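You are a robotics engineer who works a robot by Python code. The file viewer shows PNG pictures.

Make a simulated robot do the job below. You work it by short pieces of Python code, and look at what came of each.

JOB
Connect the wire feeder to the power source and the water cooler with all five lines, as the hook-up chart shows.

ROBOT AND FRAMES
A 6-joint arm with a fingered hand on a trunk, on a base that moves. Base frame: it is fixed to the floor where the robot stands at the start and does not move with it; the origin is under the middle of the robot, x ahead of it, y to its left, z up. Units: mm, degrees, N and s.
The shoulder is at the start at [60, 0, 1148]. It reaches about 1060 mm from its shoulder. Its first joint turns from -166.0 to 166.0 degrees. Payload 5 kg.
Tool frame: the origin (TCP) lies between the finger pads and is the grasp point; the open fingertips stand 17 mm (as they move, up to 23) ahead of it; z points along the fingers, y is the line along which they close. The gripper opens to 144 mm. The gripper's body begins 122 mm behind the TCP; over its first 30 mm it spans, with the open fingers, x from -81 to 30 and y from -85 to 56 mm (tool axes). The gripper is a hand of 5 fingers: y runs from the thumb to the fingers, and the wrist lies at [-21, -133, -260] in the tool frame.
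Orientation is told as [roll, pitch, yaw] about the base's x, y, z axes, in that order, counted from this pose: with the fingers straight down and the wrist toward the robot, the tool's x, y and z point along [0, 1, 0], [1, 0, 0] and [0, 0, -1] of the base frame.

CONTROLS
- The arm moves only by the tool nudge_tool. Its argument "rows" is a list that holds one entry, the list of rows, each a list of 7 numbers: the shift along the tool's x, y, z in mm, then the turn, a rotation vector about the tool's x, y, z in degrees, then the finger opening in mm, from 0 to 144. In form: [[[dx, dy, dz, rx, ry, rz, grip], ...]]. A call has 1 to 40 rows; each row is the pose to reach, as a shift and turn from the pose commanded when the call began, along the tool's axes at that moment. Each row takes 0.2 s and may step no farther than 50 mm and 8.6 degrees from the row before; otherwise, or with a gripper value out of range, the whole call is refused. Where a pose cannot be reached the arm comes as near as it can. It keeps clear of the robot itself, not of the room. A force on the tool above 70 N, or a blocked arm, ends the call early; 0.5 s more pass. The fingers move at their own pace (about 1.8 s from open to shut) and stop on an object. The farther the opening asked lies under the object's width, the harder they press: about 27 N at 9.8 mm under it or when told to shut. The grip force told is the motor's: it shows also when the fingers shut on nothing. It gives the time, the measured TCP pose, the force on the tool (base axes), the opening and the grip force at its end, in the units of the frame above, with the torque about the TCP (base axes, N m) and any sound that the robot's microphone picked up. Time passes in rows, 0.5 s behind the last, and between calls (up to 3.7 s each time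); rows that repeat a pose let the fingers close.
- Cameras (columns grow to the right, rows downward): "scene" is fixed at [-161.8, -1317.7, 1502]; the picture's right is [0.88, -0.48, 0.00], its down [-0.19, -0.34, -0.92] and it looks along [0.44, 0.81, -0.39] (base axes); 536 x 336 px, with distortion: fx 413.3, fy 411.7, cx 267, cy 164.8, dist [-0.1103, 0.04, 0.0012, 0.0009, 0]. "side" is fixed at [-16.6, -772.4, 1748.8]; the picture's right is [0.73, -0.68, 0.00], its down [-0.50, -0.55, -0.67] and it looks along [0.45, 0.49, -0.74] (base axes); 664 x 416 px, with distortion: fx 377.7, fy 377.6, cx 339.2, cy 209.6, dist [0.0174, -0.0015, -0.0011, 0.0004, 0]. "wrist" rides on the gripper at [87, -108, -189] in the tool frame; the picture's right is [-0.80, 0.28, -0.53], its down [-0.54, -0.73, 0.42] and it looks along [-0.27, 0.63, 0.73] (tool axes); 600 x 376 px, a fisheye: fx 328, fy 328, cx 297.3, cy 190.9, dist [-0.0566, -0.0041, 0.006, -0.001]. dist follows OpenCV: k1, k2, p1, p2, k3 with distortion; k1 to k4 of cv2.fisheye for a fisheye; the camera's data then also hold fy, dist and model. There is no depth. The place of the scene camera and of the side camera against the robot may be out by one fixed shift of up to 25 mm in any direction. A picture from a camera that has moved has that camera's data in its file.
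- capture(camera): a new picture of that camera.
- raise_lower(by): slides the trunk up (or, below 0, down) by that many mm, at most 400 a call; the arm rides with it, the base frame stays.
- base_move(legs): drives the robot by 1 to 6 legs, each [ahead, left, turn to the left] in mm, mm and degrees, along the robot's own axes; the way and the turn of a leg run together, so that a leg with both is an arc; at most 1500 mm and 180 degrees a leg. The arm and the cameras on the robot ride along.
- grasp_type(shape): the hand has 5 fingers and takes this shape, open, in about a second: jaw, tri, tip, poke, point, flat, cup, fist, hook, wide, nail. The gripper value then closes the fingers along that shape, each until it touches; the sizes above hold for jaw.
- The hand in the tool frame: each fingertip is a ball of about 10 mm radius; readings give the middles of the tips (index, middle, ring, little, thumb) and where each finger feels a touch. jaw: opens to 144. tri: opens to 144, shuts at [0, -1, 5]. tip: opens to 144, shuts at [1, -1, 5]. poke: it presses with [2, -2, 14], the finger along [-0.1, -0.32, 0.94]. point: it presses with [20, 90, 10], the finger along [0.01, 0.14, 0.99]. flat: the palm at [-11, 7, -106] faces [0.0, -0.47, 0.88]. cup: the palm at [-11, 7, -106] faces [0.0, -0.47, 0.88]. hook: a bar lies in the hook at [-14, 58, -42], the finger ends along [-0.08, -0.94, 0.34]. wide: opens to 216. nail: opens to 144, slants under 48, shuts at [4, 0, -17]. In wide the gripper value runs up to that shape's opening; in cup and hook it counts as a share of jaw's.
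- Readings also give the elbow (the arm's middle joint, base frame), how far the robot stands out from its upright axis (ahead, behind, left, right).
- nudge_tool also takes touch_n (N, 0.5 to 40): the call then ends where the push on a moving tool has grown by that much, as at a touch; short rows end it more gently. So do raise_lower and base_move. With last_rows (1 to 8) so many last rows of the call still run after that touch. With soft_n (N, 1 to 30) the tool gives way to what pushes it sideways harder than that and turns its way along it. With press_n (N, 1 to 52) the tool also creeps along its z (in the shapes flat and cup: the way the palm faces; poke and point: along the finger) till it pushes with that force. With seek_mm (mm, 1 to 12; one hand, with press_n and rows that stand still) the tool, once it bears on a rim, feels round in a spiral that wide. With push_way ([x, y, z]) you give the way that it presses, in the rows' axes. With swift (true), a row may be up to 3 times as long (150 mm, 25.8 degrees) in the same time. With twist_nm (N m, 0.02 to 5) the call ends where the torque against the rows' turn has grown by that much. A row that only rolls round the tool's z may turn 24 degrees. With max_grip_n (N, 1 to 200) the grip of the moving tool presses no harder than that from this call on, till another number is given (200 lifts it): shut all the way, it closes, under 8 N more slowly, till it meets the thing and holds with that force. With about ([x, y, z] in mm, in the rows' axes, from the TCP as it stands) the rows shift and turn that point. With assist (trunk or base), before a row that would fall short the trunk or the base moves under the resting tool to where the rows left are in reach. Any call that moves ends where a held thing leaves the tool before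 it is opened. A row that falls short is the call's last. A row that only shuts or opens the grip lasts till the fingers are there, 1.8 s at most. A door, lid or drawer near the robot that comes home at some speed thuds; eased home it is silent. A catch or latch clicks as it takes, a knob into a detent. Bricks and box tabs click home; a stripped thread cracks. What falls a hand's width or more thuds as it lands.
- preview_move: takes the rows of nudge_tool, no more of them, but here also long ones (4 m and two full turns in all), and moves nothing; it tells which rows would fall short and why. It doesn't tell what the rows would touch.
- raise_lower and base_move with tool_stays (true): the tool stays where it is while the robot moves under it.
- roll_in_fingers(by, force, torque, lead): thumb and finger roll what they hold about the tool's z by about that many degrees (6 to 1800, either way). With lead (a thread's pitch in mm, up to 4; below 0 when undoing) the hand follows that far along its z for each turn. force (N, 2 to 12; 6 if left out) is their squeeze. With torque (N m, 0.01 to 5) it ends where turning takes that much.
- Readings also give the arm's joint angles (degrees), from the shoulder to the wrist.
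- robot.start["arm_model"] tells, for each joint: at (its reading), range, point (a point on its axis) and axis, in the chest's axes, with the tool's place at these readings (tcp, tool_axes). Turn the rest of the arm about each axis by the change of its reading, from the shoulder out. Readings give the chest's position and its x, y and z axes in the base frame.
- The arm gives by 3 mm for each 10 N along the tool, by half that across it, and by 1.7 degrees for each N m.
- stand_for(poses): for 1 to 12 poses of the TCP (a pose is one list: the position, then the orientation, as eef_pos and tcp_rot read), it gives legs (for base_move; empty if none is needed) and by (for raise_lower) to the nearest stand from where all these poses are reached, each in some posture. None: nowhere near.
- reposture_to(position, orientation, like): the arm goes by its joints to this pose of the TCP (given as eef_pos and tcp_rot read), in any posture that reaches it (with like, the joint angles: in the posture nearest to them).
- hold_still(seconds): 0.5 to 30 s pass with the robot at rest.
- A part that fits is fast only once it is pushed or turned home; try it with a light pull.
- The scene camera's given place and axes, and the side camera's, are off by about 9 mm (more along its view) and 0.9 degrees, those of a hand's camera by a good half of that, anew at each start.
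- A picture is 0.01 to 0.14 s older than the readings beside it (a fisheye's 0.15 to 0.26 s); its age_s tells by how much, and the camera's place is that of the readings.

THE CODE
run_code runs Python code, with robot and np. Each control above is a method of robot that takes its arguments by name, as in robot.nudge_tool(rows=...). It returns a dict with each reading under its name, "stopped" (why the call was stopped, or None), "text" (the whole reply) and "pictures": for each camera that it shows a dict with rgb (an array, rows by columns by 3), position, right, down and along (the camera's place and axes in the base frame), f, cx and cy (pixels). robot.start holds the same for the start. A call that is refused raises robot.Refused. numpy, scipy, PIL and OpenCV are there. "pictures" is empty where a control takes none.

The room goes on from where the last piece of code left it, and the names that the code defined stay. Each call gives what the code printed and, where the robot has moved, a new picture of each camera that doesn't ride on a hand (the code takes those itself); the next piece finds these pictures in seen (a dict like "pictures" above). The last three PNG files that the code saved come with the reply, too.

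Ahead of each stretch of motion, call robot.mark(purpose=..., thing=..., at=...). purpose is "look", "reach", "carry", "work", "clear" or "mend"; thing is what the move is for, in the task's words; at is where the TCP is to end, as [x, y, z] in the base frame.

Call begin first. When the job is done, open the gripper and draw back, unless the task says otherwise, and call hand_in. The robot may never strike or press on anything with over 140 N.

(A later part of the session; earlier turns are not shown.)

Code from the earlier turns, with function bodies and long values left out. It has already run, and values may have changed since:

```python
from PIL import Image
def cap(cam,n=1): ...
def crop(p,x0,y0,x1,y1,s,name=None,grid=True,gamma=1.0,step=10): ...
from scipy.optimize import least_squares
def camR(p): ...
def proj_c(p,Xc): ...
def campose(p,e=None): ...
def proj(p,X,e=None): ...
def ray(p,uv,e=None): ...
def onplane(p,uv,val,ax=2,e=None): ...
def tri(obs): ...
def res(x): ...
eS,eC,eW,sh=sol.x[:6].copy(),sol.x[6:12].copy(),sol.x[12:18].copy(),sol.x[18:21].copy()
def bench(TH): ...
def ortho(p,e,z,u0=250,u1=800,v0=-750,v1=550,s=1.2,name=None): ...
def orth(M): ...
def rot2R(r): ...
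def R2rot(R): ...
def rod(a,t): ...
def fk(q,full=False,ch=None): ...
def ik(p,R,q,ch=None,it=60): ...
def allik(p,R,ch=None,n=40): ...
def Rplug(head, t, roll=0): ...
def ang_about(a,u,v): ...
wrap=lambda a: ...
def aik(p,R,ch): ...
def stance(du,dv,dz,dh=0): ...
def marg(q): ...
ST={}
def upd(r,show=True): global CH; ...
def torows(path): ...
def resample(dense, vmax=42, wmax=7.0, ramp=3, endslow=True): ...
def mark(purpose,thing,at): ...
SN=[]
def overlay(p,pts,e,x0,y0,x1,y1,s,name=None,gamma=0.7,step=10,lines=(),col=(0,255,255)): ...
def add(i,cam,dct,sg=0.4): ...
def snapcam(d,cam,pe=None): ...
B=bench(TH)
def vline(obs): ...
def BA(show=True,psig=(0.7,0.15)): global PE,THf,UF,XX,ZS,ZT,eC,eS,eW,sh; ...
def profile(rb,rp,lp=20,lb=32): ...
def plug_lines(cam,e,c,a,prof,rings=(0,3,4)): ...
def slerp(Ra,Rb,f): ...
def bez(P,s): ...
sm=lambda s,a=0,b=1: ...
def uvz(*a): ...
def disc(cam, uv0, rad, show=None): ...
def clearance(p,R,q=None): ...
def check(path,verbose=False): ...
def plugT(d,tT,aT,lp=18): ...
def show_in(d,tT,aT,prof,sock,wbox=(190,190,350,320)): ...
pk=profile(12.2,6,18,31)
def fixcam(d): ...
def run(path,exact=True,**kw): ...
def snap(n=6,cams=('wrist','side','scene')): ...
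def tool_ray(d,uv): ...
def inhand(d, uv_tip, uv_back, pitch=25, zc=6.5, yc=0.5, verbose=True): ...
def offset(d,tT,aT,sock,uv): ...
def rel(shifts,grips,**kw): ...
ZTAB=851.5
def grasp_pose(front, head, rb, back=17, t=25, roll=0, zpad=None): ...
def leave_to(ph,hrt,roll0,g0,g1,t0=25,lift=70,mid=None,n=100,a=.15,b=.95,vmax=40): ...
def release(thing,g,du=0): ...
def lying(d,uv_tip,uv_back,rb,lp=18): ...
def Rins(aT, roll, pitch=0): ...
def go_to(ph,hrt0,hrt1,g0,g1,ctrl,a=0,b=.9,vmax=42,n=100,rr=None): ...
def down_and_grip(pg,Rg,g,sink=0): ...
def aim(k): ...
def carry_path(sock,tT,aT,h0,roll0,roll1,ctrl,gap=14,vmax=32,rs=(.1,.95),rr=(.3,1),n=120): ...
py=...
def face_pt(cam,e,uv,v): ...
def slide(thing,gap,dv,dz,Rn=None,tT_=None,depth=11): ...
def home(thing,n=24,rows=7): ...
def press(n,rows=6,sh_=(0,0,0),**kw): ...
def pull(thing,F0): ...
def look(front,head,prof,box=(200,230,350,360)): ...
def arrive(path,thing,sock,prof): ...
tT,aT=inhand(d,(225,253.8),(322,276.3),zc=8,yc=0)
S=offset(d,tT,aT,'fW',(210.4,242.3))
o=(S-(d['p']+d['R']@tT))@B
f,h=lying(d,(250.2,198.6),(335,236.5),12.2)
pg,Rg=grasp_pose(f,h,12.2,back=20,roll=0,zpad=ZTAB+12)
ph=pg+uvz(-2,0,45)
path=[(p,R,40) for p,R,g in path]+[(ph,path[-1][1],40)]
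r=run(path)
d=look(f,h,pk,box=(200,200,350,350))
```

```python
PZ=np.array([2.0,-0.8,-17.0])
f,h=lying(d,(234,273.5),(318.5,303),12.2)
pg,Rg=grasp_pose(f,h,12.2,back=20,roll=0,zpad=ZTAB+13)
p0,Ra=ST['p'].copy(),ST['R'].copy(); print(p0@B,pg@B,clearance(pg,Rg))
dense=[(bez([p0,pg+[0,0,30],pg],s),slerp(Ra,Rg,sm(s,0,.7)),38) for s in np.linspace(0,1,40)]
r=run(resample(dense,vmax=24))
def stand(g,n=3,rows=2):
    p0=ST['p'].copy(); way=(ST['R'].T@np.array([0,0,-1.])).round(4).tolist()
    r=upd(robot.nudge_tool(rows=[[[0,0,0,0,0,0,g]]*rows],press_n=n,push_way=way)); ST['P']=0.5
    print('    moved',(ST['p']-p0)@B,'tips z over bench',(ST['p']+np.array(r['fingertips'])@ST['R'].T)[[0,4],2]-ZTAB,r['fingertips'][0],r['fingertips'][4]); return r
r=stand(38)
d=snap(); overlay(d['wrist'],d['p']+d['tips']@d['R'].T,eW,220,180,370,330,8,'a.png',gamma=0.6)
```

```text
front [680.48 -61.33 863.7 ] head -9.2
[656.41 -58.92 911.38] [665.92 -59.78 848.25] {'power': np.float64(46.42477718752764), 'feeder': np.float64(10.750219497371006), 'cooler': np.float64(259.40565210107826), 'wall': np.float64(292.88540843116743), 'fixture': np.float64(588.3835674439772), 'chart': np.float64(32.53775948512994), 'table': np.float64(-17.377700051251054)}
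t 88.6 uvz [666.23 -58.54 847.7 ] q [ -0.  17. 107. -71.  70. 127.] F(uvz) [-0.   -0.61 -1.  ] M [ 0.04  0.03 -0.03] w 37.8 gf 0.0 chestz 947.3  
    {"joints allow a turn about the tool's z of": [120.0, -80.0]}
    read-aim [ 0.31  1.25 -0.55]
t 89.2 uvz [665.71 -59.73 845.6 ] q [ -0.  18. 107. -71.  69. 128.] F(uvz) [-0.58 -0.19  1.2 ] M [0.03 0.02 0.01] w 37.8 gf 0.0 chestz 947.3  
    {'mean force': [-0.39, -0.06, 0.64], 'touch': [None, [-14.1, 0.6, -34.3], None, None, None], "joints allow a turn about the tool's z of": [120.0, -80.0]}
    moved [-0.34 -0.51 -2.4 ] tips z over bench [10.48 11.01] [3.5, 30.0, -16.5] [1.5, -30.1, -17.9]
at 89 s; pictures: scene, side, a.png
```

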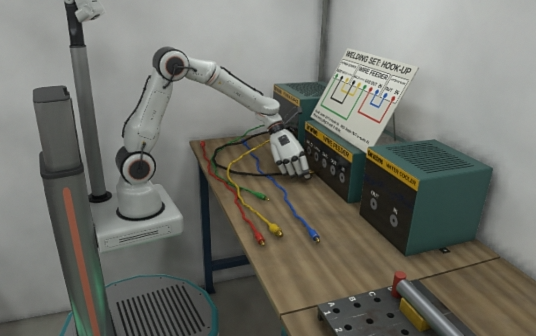

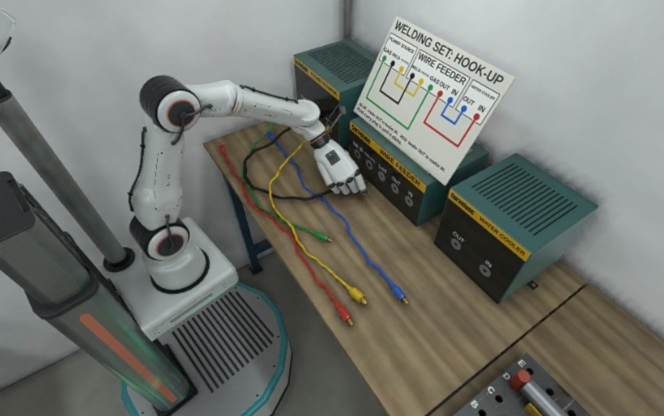

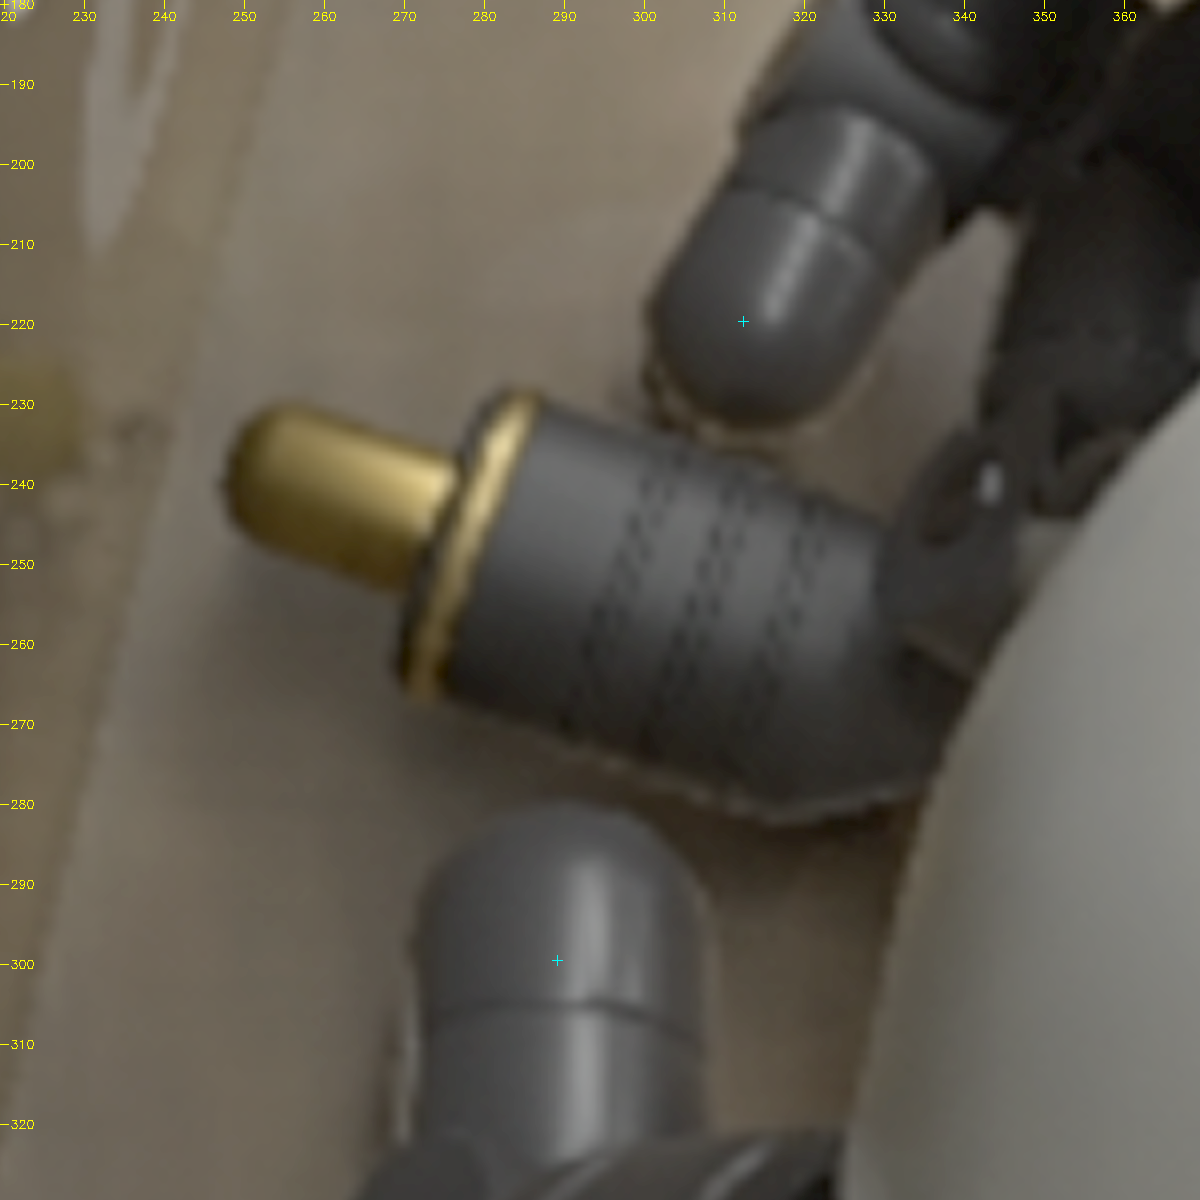

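```python
r=rel([(0,0,0)],[0]); print(r['fingertips'])
d=snap(); overlay(d['wrist'],d['p']+d['tips']@d['R'].T,eW,220,180,370,330,8,'a.png',gamma=0.6)
```

```text
t 90.9 uvz [665.12 -59.22 844.6 ] q [ -0.  18. 107. -71.  69. 128.] F(uvz) [ 1.28 -0.4   0.  ] M [-0.02 -0.01 -0.04] w 19.7 gf 26.9 chestz 947.2  
    {'mean force': [-0.47, 0.16, 1.27], 'touch': [[4.8, 12.2, -15.5], None, None, None, [3.5, -14.7, -19.2]], "joints allow a turn about the tool's z of": [120.0, -80.0]}
    moved [-0.63  0.53 -0.97]
[[4.2, 18.0, -15.3], [-13.3, -5.9, -74.9], [-34.9, -10.4, -85.6], [-51.6, -11.0, -94.1], [3.4, -21.8, -18.7]]
at 91 s; pictures: scene, side, a.png
```

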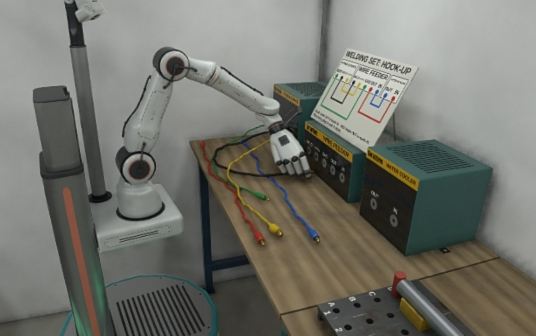

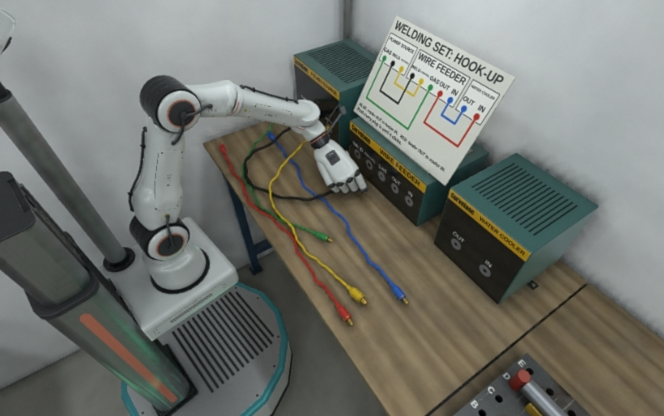

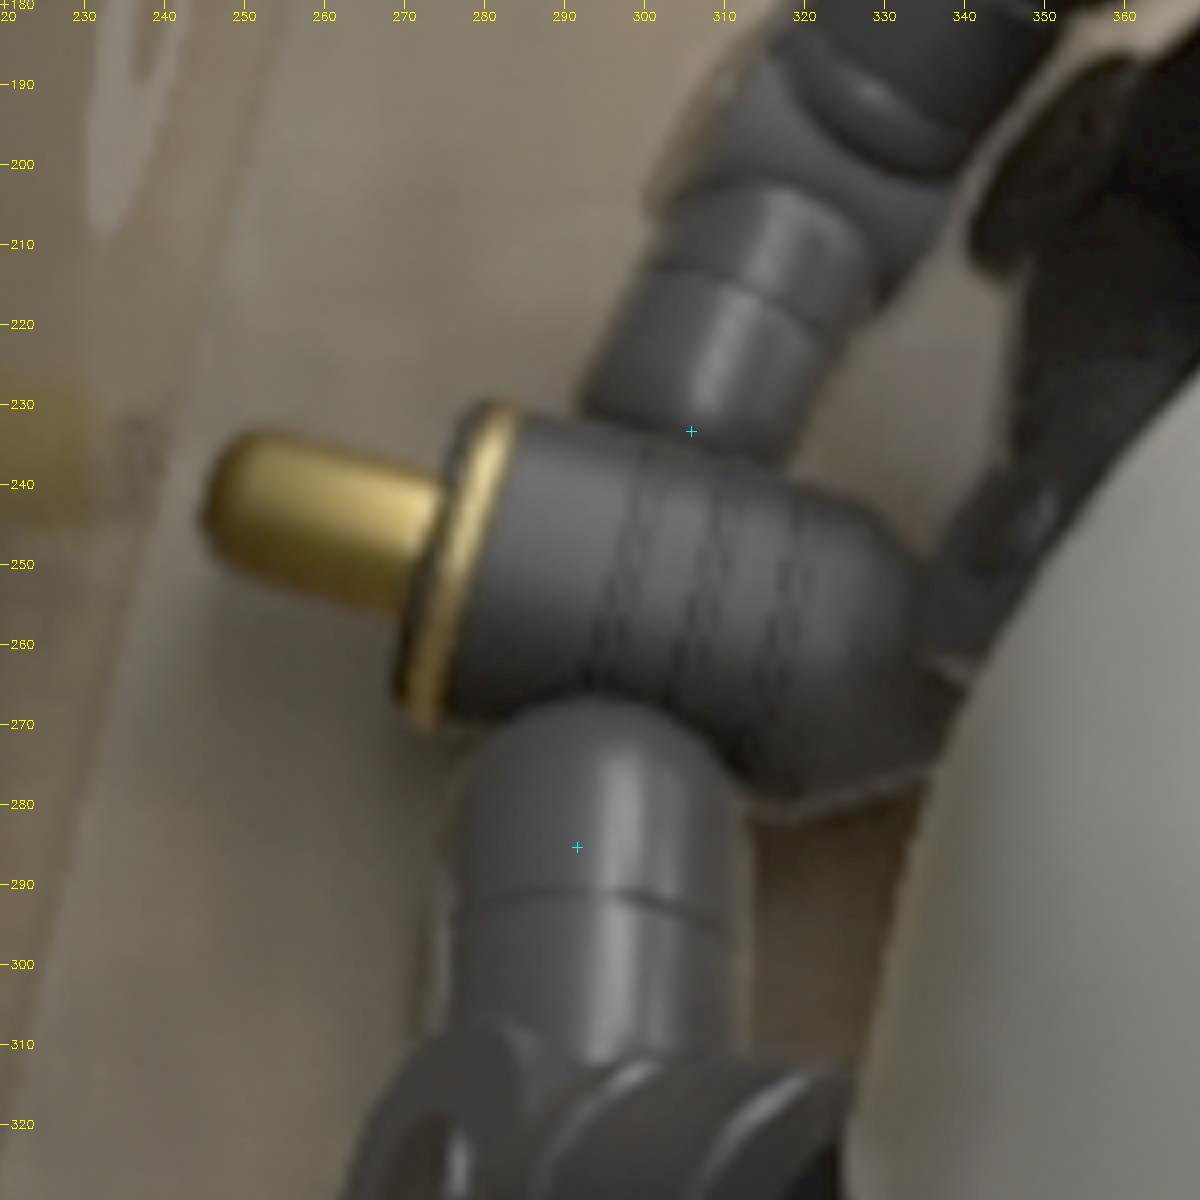

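```python
def inhand(d,uv_tip,uv_back,pitch=25,zc=-18,yc=-1,xc=4,verbose=True):
    t,v=tool_ray(d,[uv_tip,uv_back]); n=np.cross(v[0],v[1]); n/=np.linalg.norm(n)
    a=np.array([np.cos(np.radians(pitch)),0,np.sin(np.radians(pitch))]); a[1]=-(a@n)/n[1]; a/=np.linalg.norm(a)
    f=lambda lam:(lambda T:T-a*(T[0]-xc)/a[0])(t+lam*v[0])
    s=least_squares(lambda x:(f(x[0])[1:]-[yc,zc])/[0.7,1.0],[230]); T=t+s.x[0]*v[0]
    if verbose: print('tip',T,'axis',a,'yaw %.1f'%np.degrees(np.arcsin(a[1])),'at pinch',f(s.x[0]))
    return T,a
# sphere model for the nail shape
SPH=[((-21,-133,-260),55),((-21,-91,-204),45),((87,-108,-189),25),((3,-22,-18),11),((5,-45,-32),15),((10,-55,-70),18),((12,-55,-120),22),((8,55,-50),11),((4,38,-28),10),((4,19,-16),9)]
for x in(10,-15,-40,-62):
    SPH+=[((x,-50,-155),22),((x,0,-125),22),((x,52,-88),20)]
    if x<0: SPH+=[((x,40,-42+0.25*x),12),((x,5,-40+0.25*x),10)]
SP=np.array([s[0] for s in SPH],float); SR=np.array([s[1] for s in SPH],float)
d=SN[-1]
P=onplane(d['wrist'],[(244.8,241.3),(323,262.7)],ZTAB+12.2,e=eW); print(P@B,(P-d['p'])@d['R'])
tT,aT=inhand(d,(244.8,241.3),(323,262.7),zc=-18,yc=-1.4)
path=carry_path('fW',tT,aT,-9.2,0,12,lambda p0,pe:[p0+uvz(-10,3,45),pe+uvz(-14,-18,2)],vmax=18,rs=(.1,.9),rr=(.2,.9)); check(path,True)
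d=arrive(path,'black line, right plug to wire feeder WELD','fW',pk)
```

```text
[[697.53 -59.82 863.7 ]
 [647.22 -55.47 863.7 ]] [[ 36.66  -4.34  -3.7 ]
 [ -8.98  -0.59 -24.99]]
tip [36.48 -3.95 -2.96] axis [ 0.9  -0.07  0.42] yaw -4.3 at pinch [  4.    -1.28 -18.11]
[664.75 -58.7  848.49] [ -0.  17. 107. -71.  69. 127.] {'power': 45, 'feeder': 11, 'chart': 33, 'table': 5}
[662.6  -57.09 857.18] [ -0.  16. 107. -71.  71. 126.] {'power': 44, 'feeder': 19, 'chart': 39, 'table': 13}
[658.94 -52.21 870.27] [ -1.  15. 107. -71.  72. 125.] {'power': 41, 'feeder': 31, 'chart': 48, 'table': 26}
[654.91 -43.7  883.25] [ -1.  13. 107. -69.  72. 123.] {'power': 41, 'feeder': 36, 'table': 39}
[651.51 -32.45 894.16] [ -1.  10. 107. -65.  70. 120.] {'power': 47, 'feeder': 41, 'table': 49}
[649.55 -19.   902.66] [ -0.   8. 107. -59.  68. 116.] {'power': 54, 'feeder': 44, 'table': 56}
[650.33  -5.53 907.67] [ -0.   8. 107. -55.  67. 114.] {'power': 56, 'feeder': 44}
[653.26   2.96 908.89] [ -1.   8. 106. -55.  68. 114.] {'power': 50, 'feeder': 41}
[655.29   6.1  908.77] [ -1.   9. 105. -55.  68. 114.] {'power': 47, 'feeder': 39}
rows 9 ik err 0.0 margin 40 maxstep 5 end q [ -1.   9. 105. -55.  68. 114.] {'power': 41, 'feeder': 11, 'chart': 33, 'table': 5}
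t 93.5 uvz [655.08   5.3  909.8 ] q [ -1.   9. 105. -55.  68. 114.] F(uvz) [ 0.62 -0.71 -0.7 ] M [ 0.   -0.02  0.1 ] w 18.2 gf 27.0 chestz 947.2  
    {'touch': [[3.8, 12.2, -14.5], None, None, None, [2.8, -12.5, -19.2]], "joints allow a turn about the tool's z of": [130.0, -60.0]}
    read-aim [-0.21 -0.8   1.03]
[[7.5, 18.8, -15.2], [-13.0, -2.9, -83.1], [-36.1, -6.3, -93.4], [-52.8, -6.7, -99.9], [1.6, -20.7, -18.4]]
at 94 s; pictures: scene, side, a.png, b.png, c.png
```

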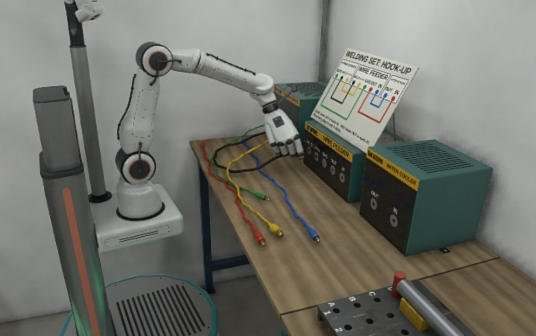

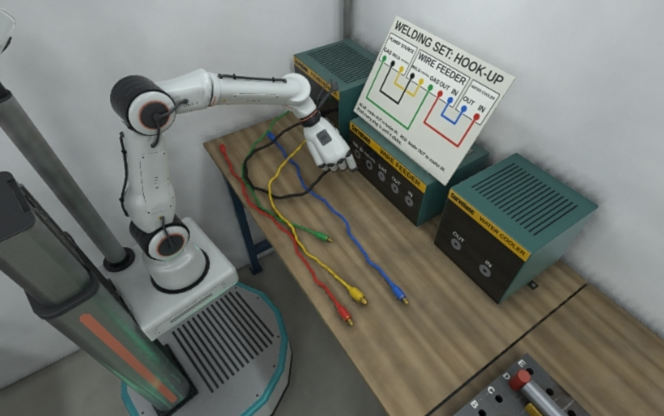

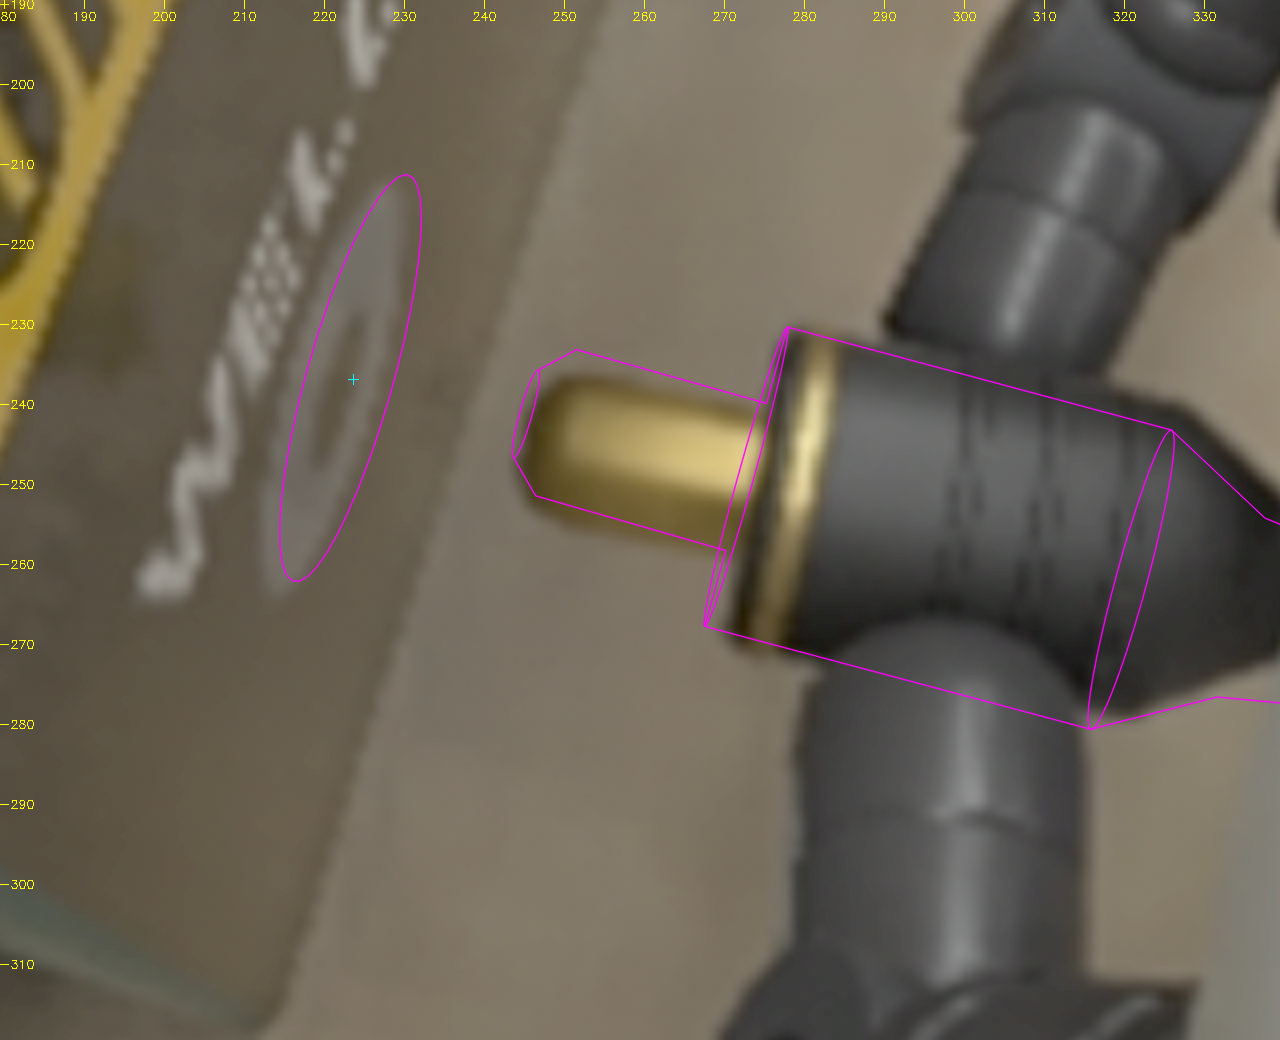

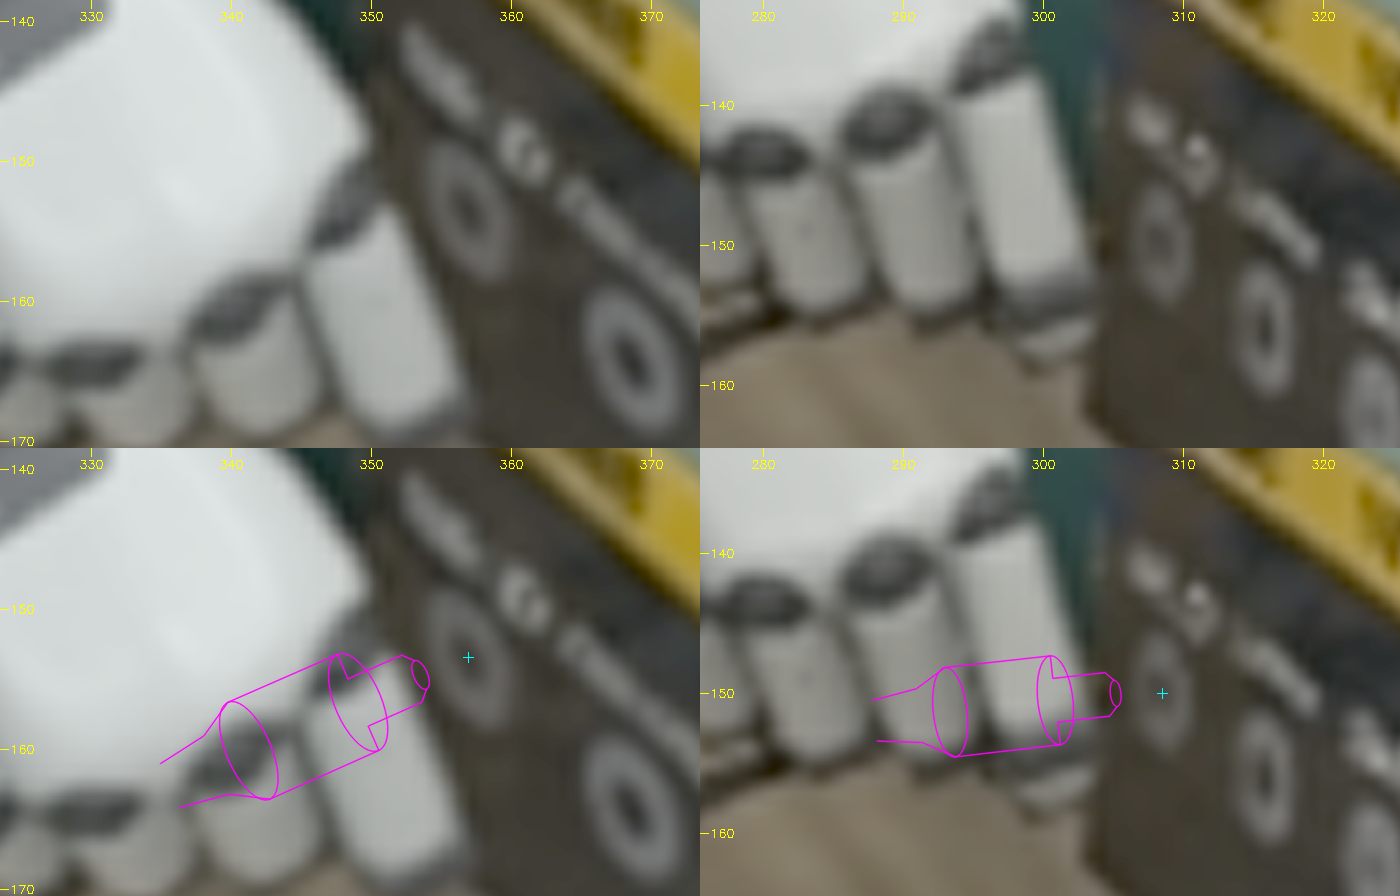

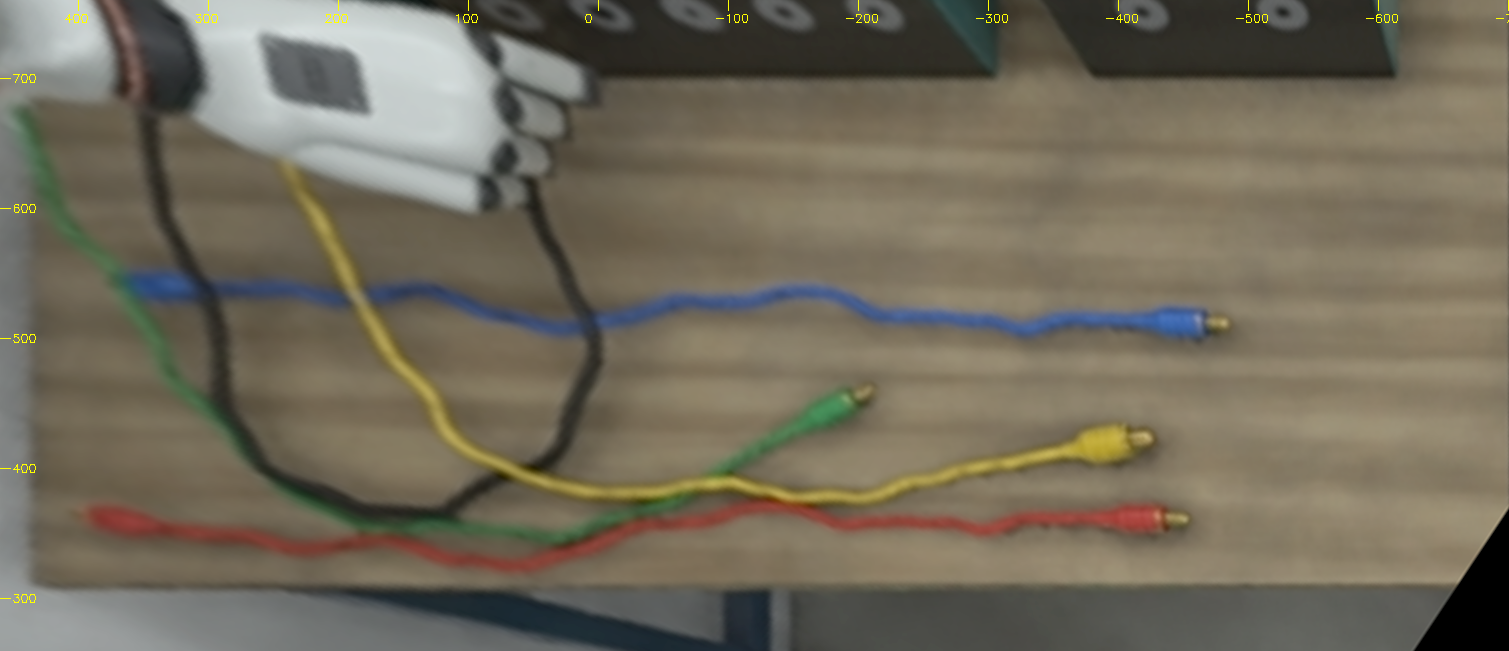

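```python
tT,aT=inhand(d,(245,244),(323,259.7),pitch=24,zc=-17.3,yc=-0.5)
S=offset(d,tT,aT,'fW',(221.3,238.2))
o=(S-(d['p']+d['R']@tT))@B
ok=slide('black line, right plug into wire feeder WELD',o[0],o[1],np.clip(o[2],-1.5,1.5),Rins(aT,12),tT,depth=12)
print(ST['r']['fingertips'])
d=snap(); crop(d['wrist'],200,190,350,300,8,'a.png',gamma=0.6)
```

```text
tip [35.98 -5.91 -3.33] axis [ 0.9  -0.16  0.4 ] yaw -9.3 at pinch [  4.    -0.19 -17.57]
socket seen [702.59   5.31 926.  ] model [701.54   3.88 925.43] tip [686.62   5.   927.86] axis [1.   0.08 0.04] sock-tip [15.97  0.31 -1.86]
t 95.2 uvz [681.54   7.66 909.3 ] q [ -2.  16.  96. -56.  76. 112.] F(uvz) [-4.65 -1.97 -2.5 ] M [ 0.05 -0.16  0.07] w 18.7 gf 27.6 chestz 947.2  
    {'touch': [[3.3, 12.1, -16.9], None, None, None, [1.9, -13.1, -18.9]], "joints allow a turn about the tool's z of": [120.0, -70.0]}
    read-aim [-0.99 -0.57  0.39]
    depth 11.0 ok
[[3.6, 19.7, -15.5], [-13.0, -2.9, -83.1], [-36.1, -6.3, -93.4], [-52.8, -6.7, -99.9], [1.6, -20.7, -18.4]]
at 95 s; pictures: scene, side, a.png
```

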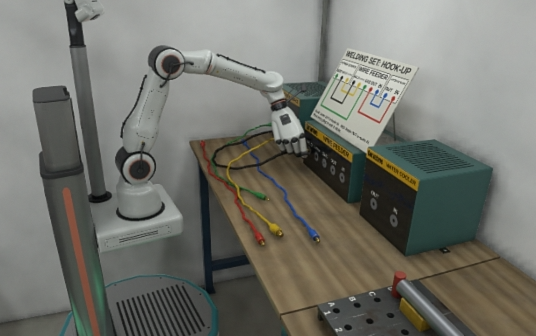

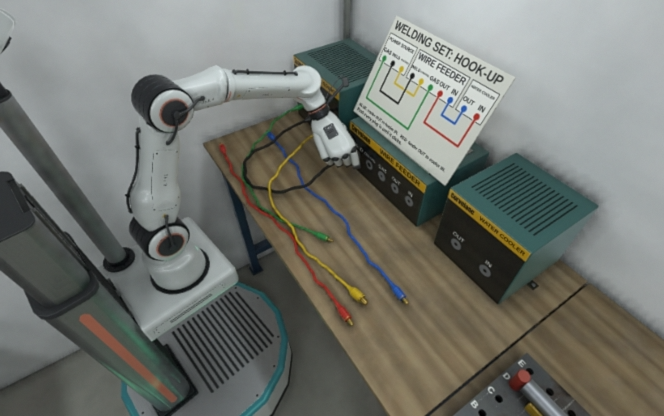

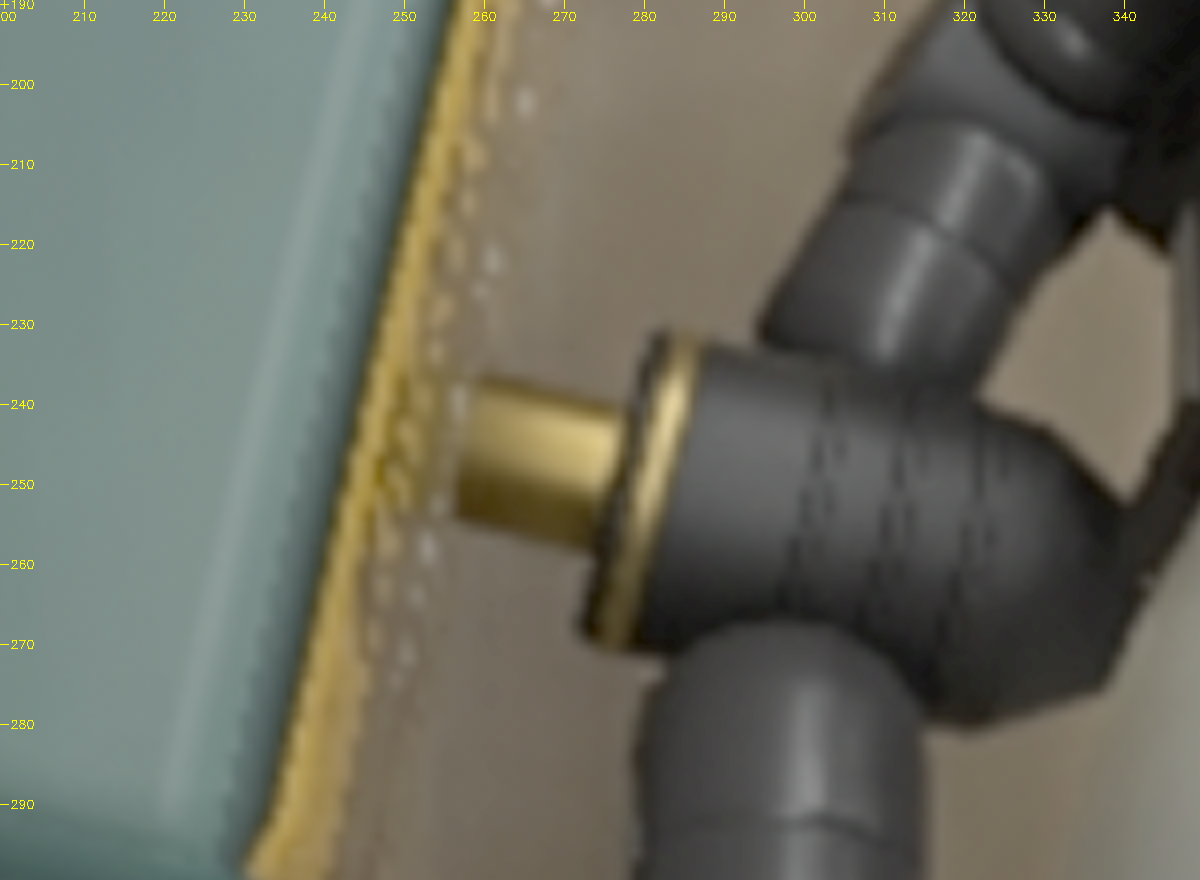

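```python
def home(thing,n=22,rows=8):
    r=press(n,rows=rows); d=snap(); a=crop(d['wrist'],230,205,350,295,6,gamma=0.6); b=a
    if 'heard' in r:
        r=pull(thing,-(np.array(r['ft_force'])@B)[0]); d=snap(); b=crop(d['wrist'],230,205,350,295,6,gamma=0.6)
    Image.fromarray(np.hstack([a,b])).save('a.png')
    ortho(d['side'],eS,858,u0=260,u1=760,v0=-700,v1=460,s=1.3,name='b.png')
home('black line, right plug',22,9)
```

```text
t 97.2 uvz [690.73   7.84 908.  ] q [ -1.  17.  94. -56.  77. 112.] F(uvz) [-15.95  -4.71  -3.7 ] M [ 0.04 -0.29 -0.02] w 19.2 gf 27.0 chestz 947.6  
    {'mean force': [-14.04, -1.39, -2.49], 'touch': [[3.2, 12.6, -16.1], None, None, None, [0.9, -12.4, -19.5]], "joints allow a turn about the tool's z of": [120.0, -80.0], 'heard': 'snap'}
    moved [ 9.44 -0.   -1.2 ] [3.6, 19.7, -15.5] [0.0, -19.9, -19.5]
t 98.1 uvz [687.92   8.29 906.9 ] q [ -1.  16.  95. -56.  76. 112.] F(uvz) [ 8.54 -5.2  -3.5 ] M [0.1  0.07 0.25] w 18.9 gf 27.1 chestz 948.7  
    {'touch': [[2.5, 12.2, -15.3], None, None, None, [2.8, -13.5, -18.7]], "joints allow a turn about the tool's z of": [120.0, -70.0]}
    moved [-3.06  0.45 -0.95]
at 98 s; pictures: scene, side, a.png, b.png
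```

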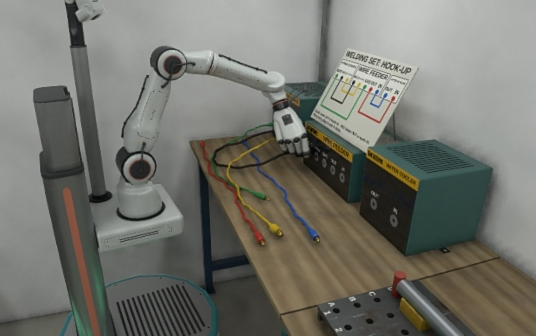

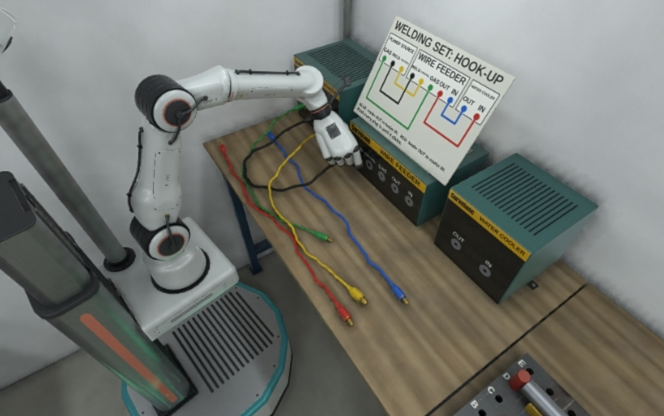

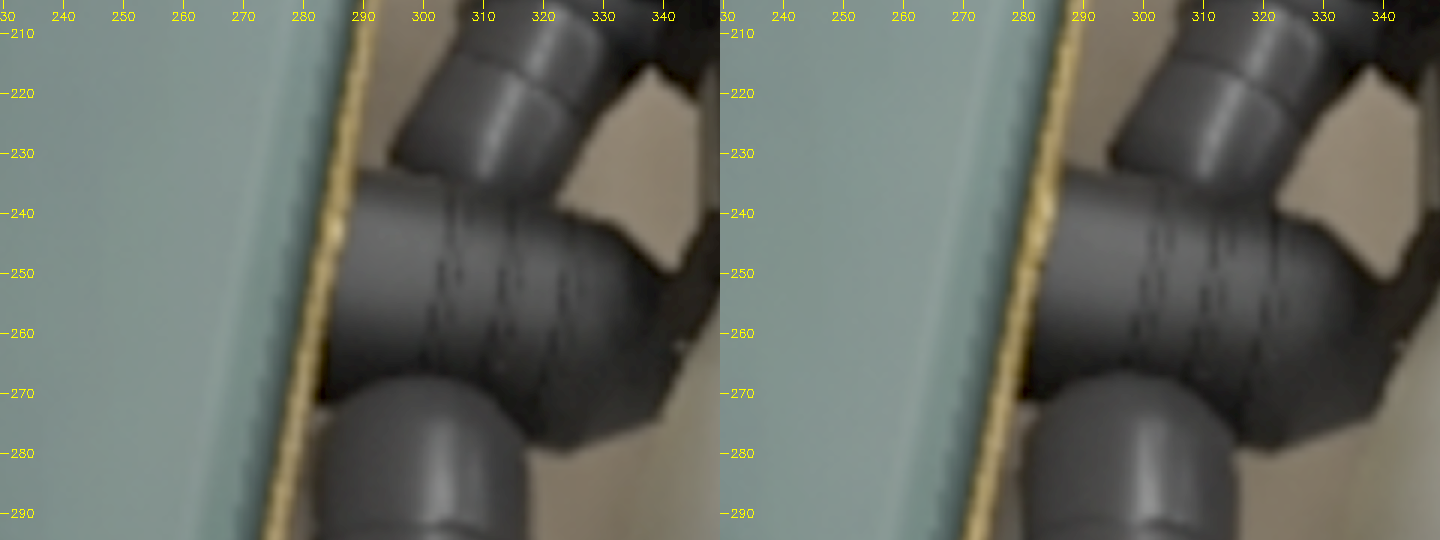

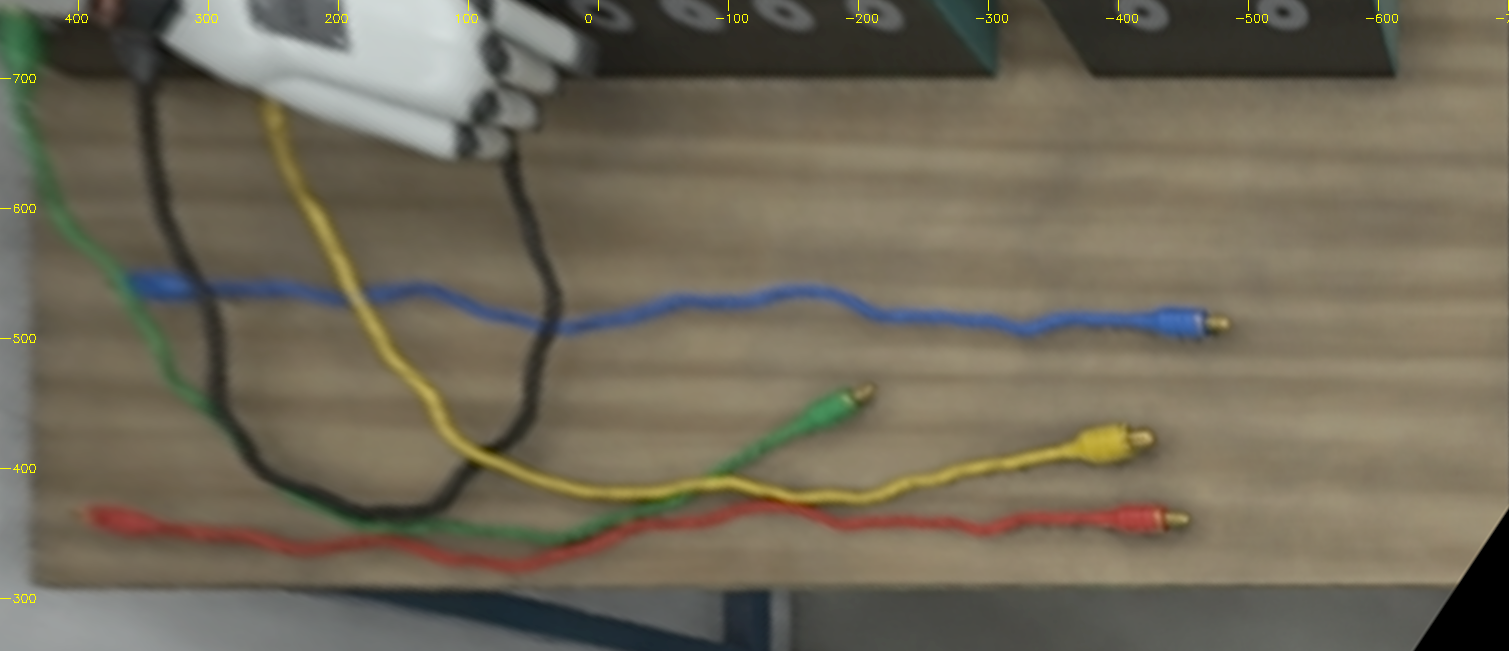

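```python
ortho(SN[-1]['side'],eS,863,u0=330,u1=540,v0=-520,v1=-130,s=3.5,name='c.png')
release('black line, right plug',38)
f,h=(422,-408),-82
pg,Rg=grasp_pose(f,h,11.7,back=22,roll=0,zpad=ZTAB+11)
ph=pg+uvz(-2,4,50)
path=leave_to(ph,(h,25,0),12,38,40,lift=85,mid=[uvz(560,-100,990),uvz(450,-300,970)],a=.25,b=.95,vmax=46)[1:]; check(path+[(pg,Rg,40)])
t=robot.preview_move(rows=[torows(path+[(pg,Rg,40)])])['text']; assert t.startswith('every'),t
mark('reach','yellow line, right plug',pg); r=run(path,exact=False)
d=look(f,h,py,box=(200,200,350,350))
```

```text
t 100.4 uvz [686.7    6.47 909.1 ] q [ -1.  16.  95. -56.  76. 111.] F(uvz) [ 0.3   0.66 -0.6 ] M [ 0.01 -0.04  0.04] w 38.1 gf 0.1 chestz 946.9  
    {'mean force': [0.58, -0.26, -0.31], "joints allow a turn about the tool's z of": [120.0, -70.0]}
    moved [-1.33 -1.94  1.93]
rows 19 ik err 0.0 margin 30 maxstep 7 end q [ 38.  22. 101. -69.  98. 137.] {'power': 43, 'feeder': 7, 'chart': 56, 'table': 2}
t 105.0 uvz [ 408.74 -382.06  895.9 ] q [ 37.  17. 100. -71. 104. 131.] F(uvz) [-0.46  0.94  0.  ] M [ 0.02  0.02 -0.01] w 38.7 gf 0.0 chestz 946.8  
    {"joints allow a turn about the tool's z of": [70.0, -320.0]}
    read-aim [-8.15  5.58 -0.35]
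at 105 s; pictures: scene, side, c.png, b.png, a.png
```

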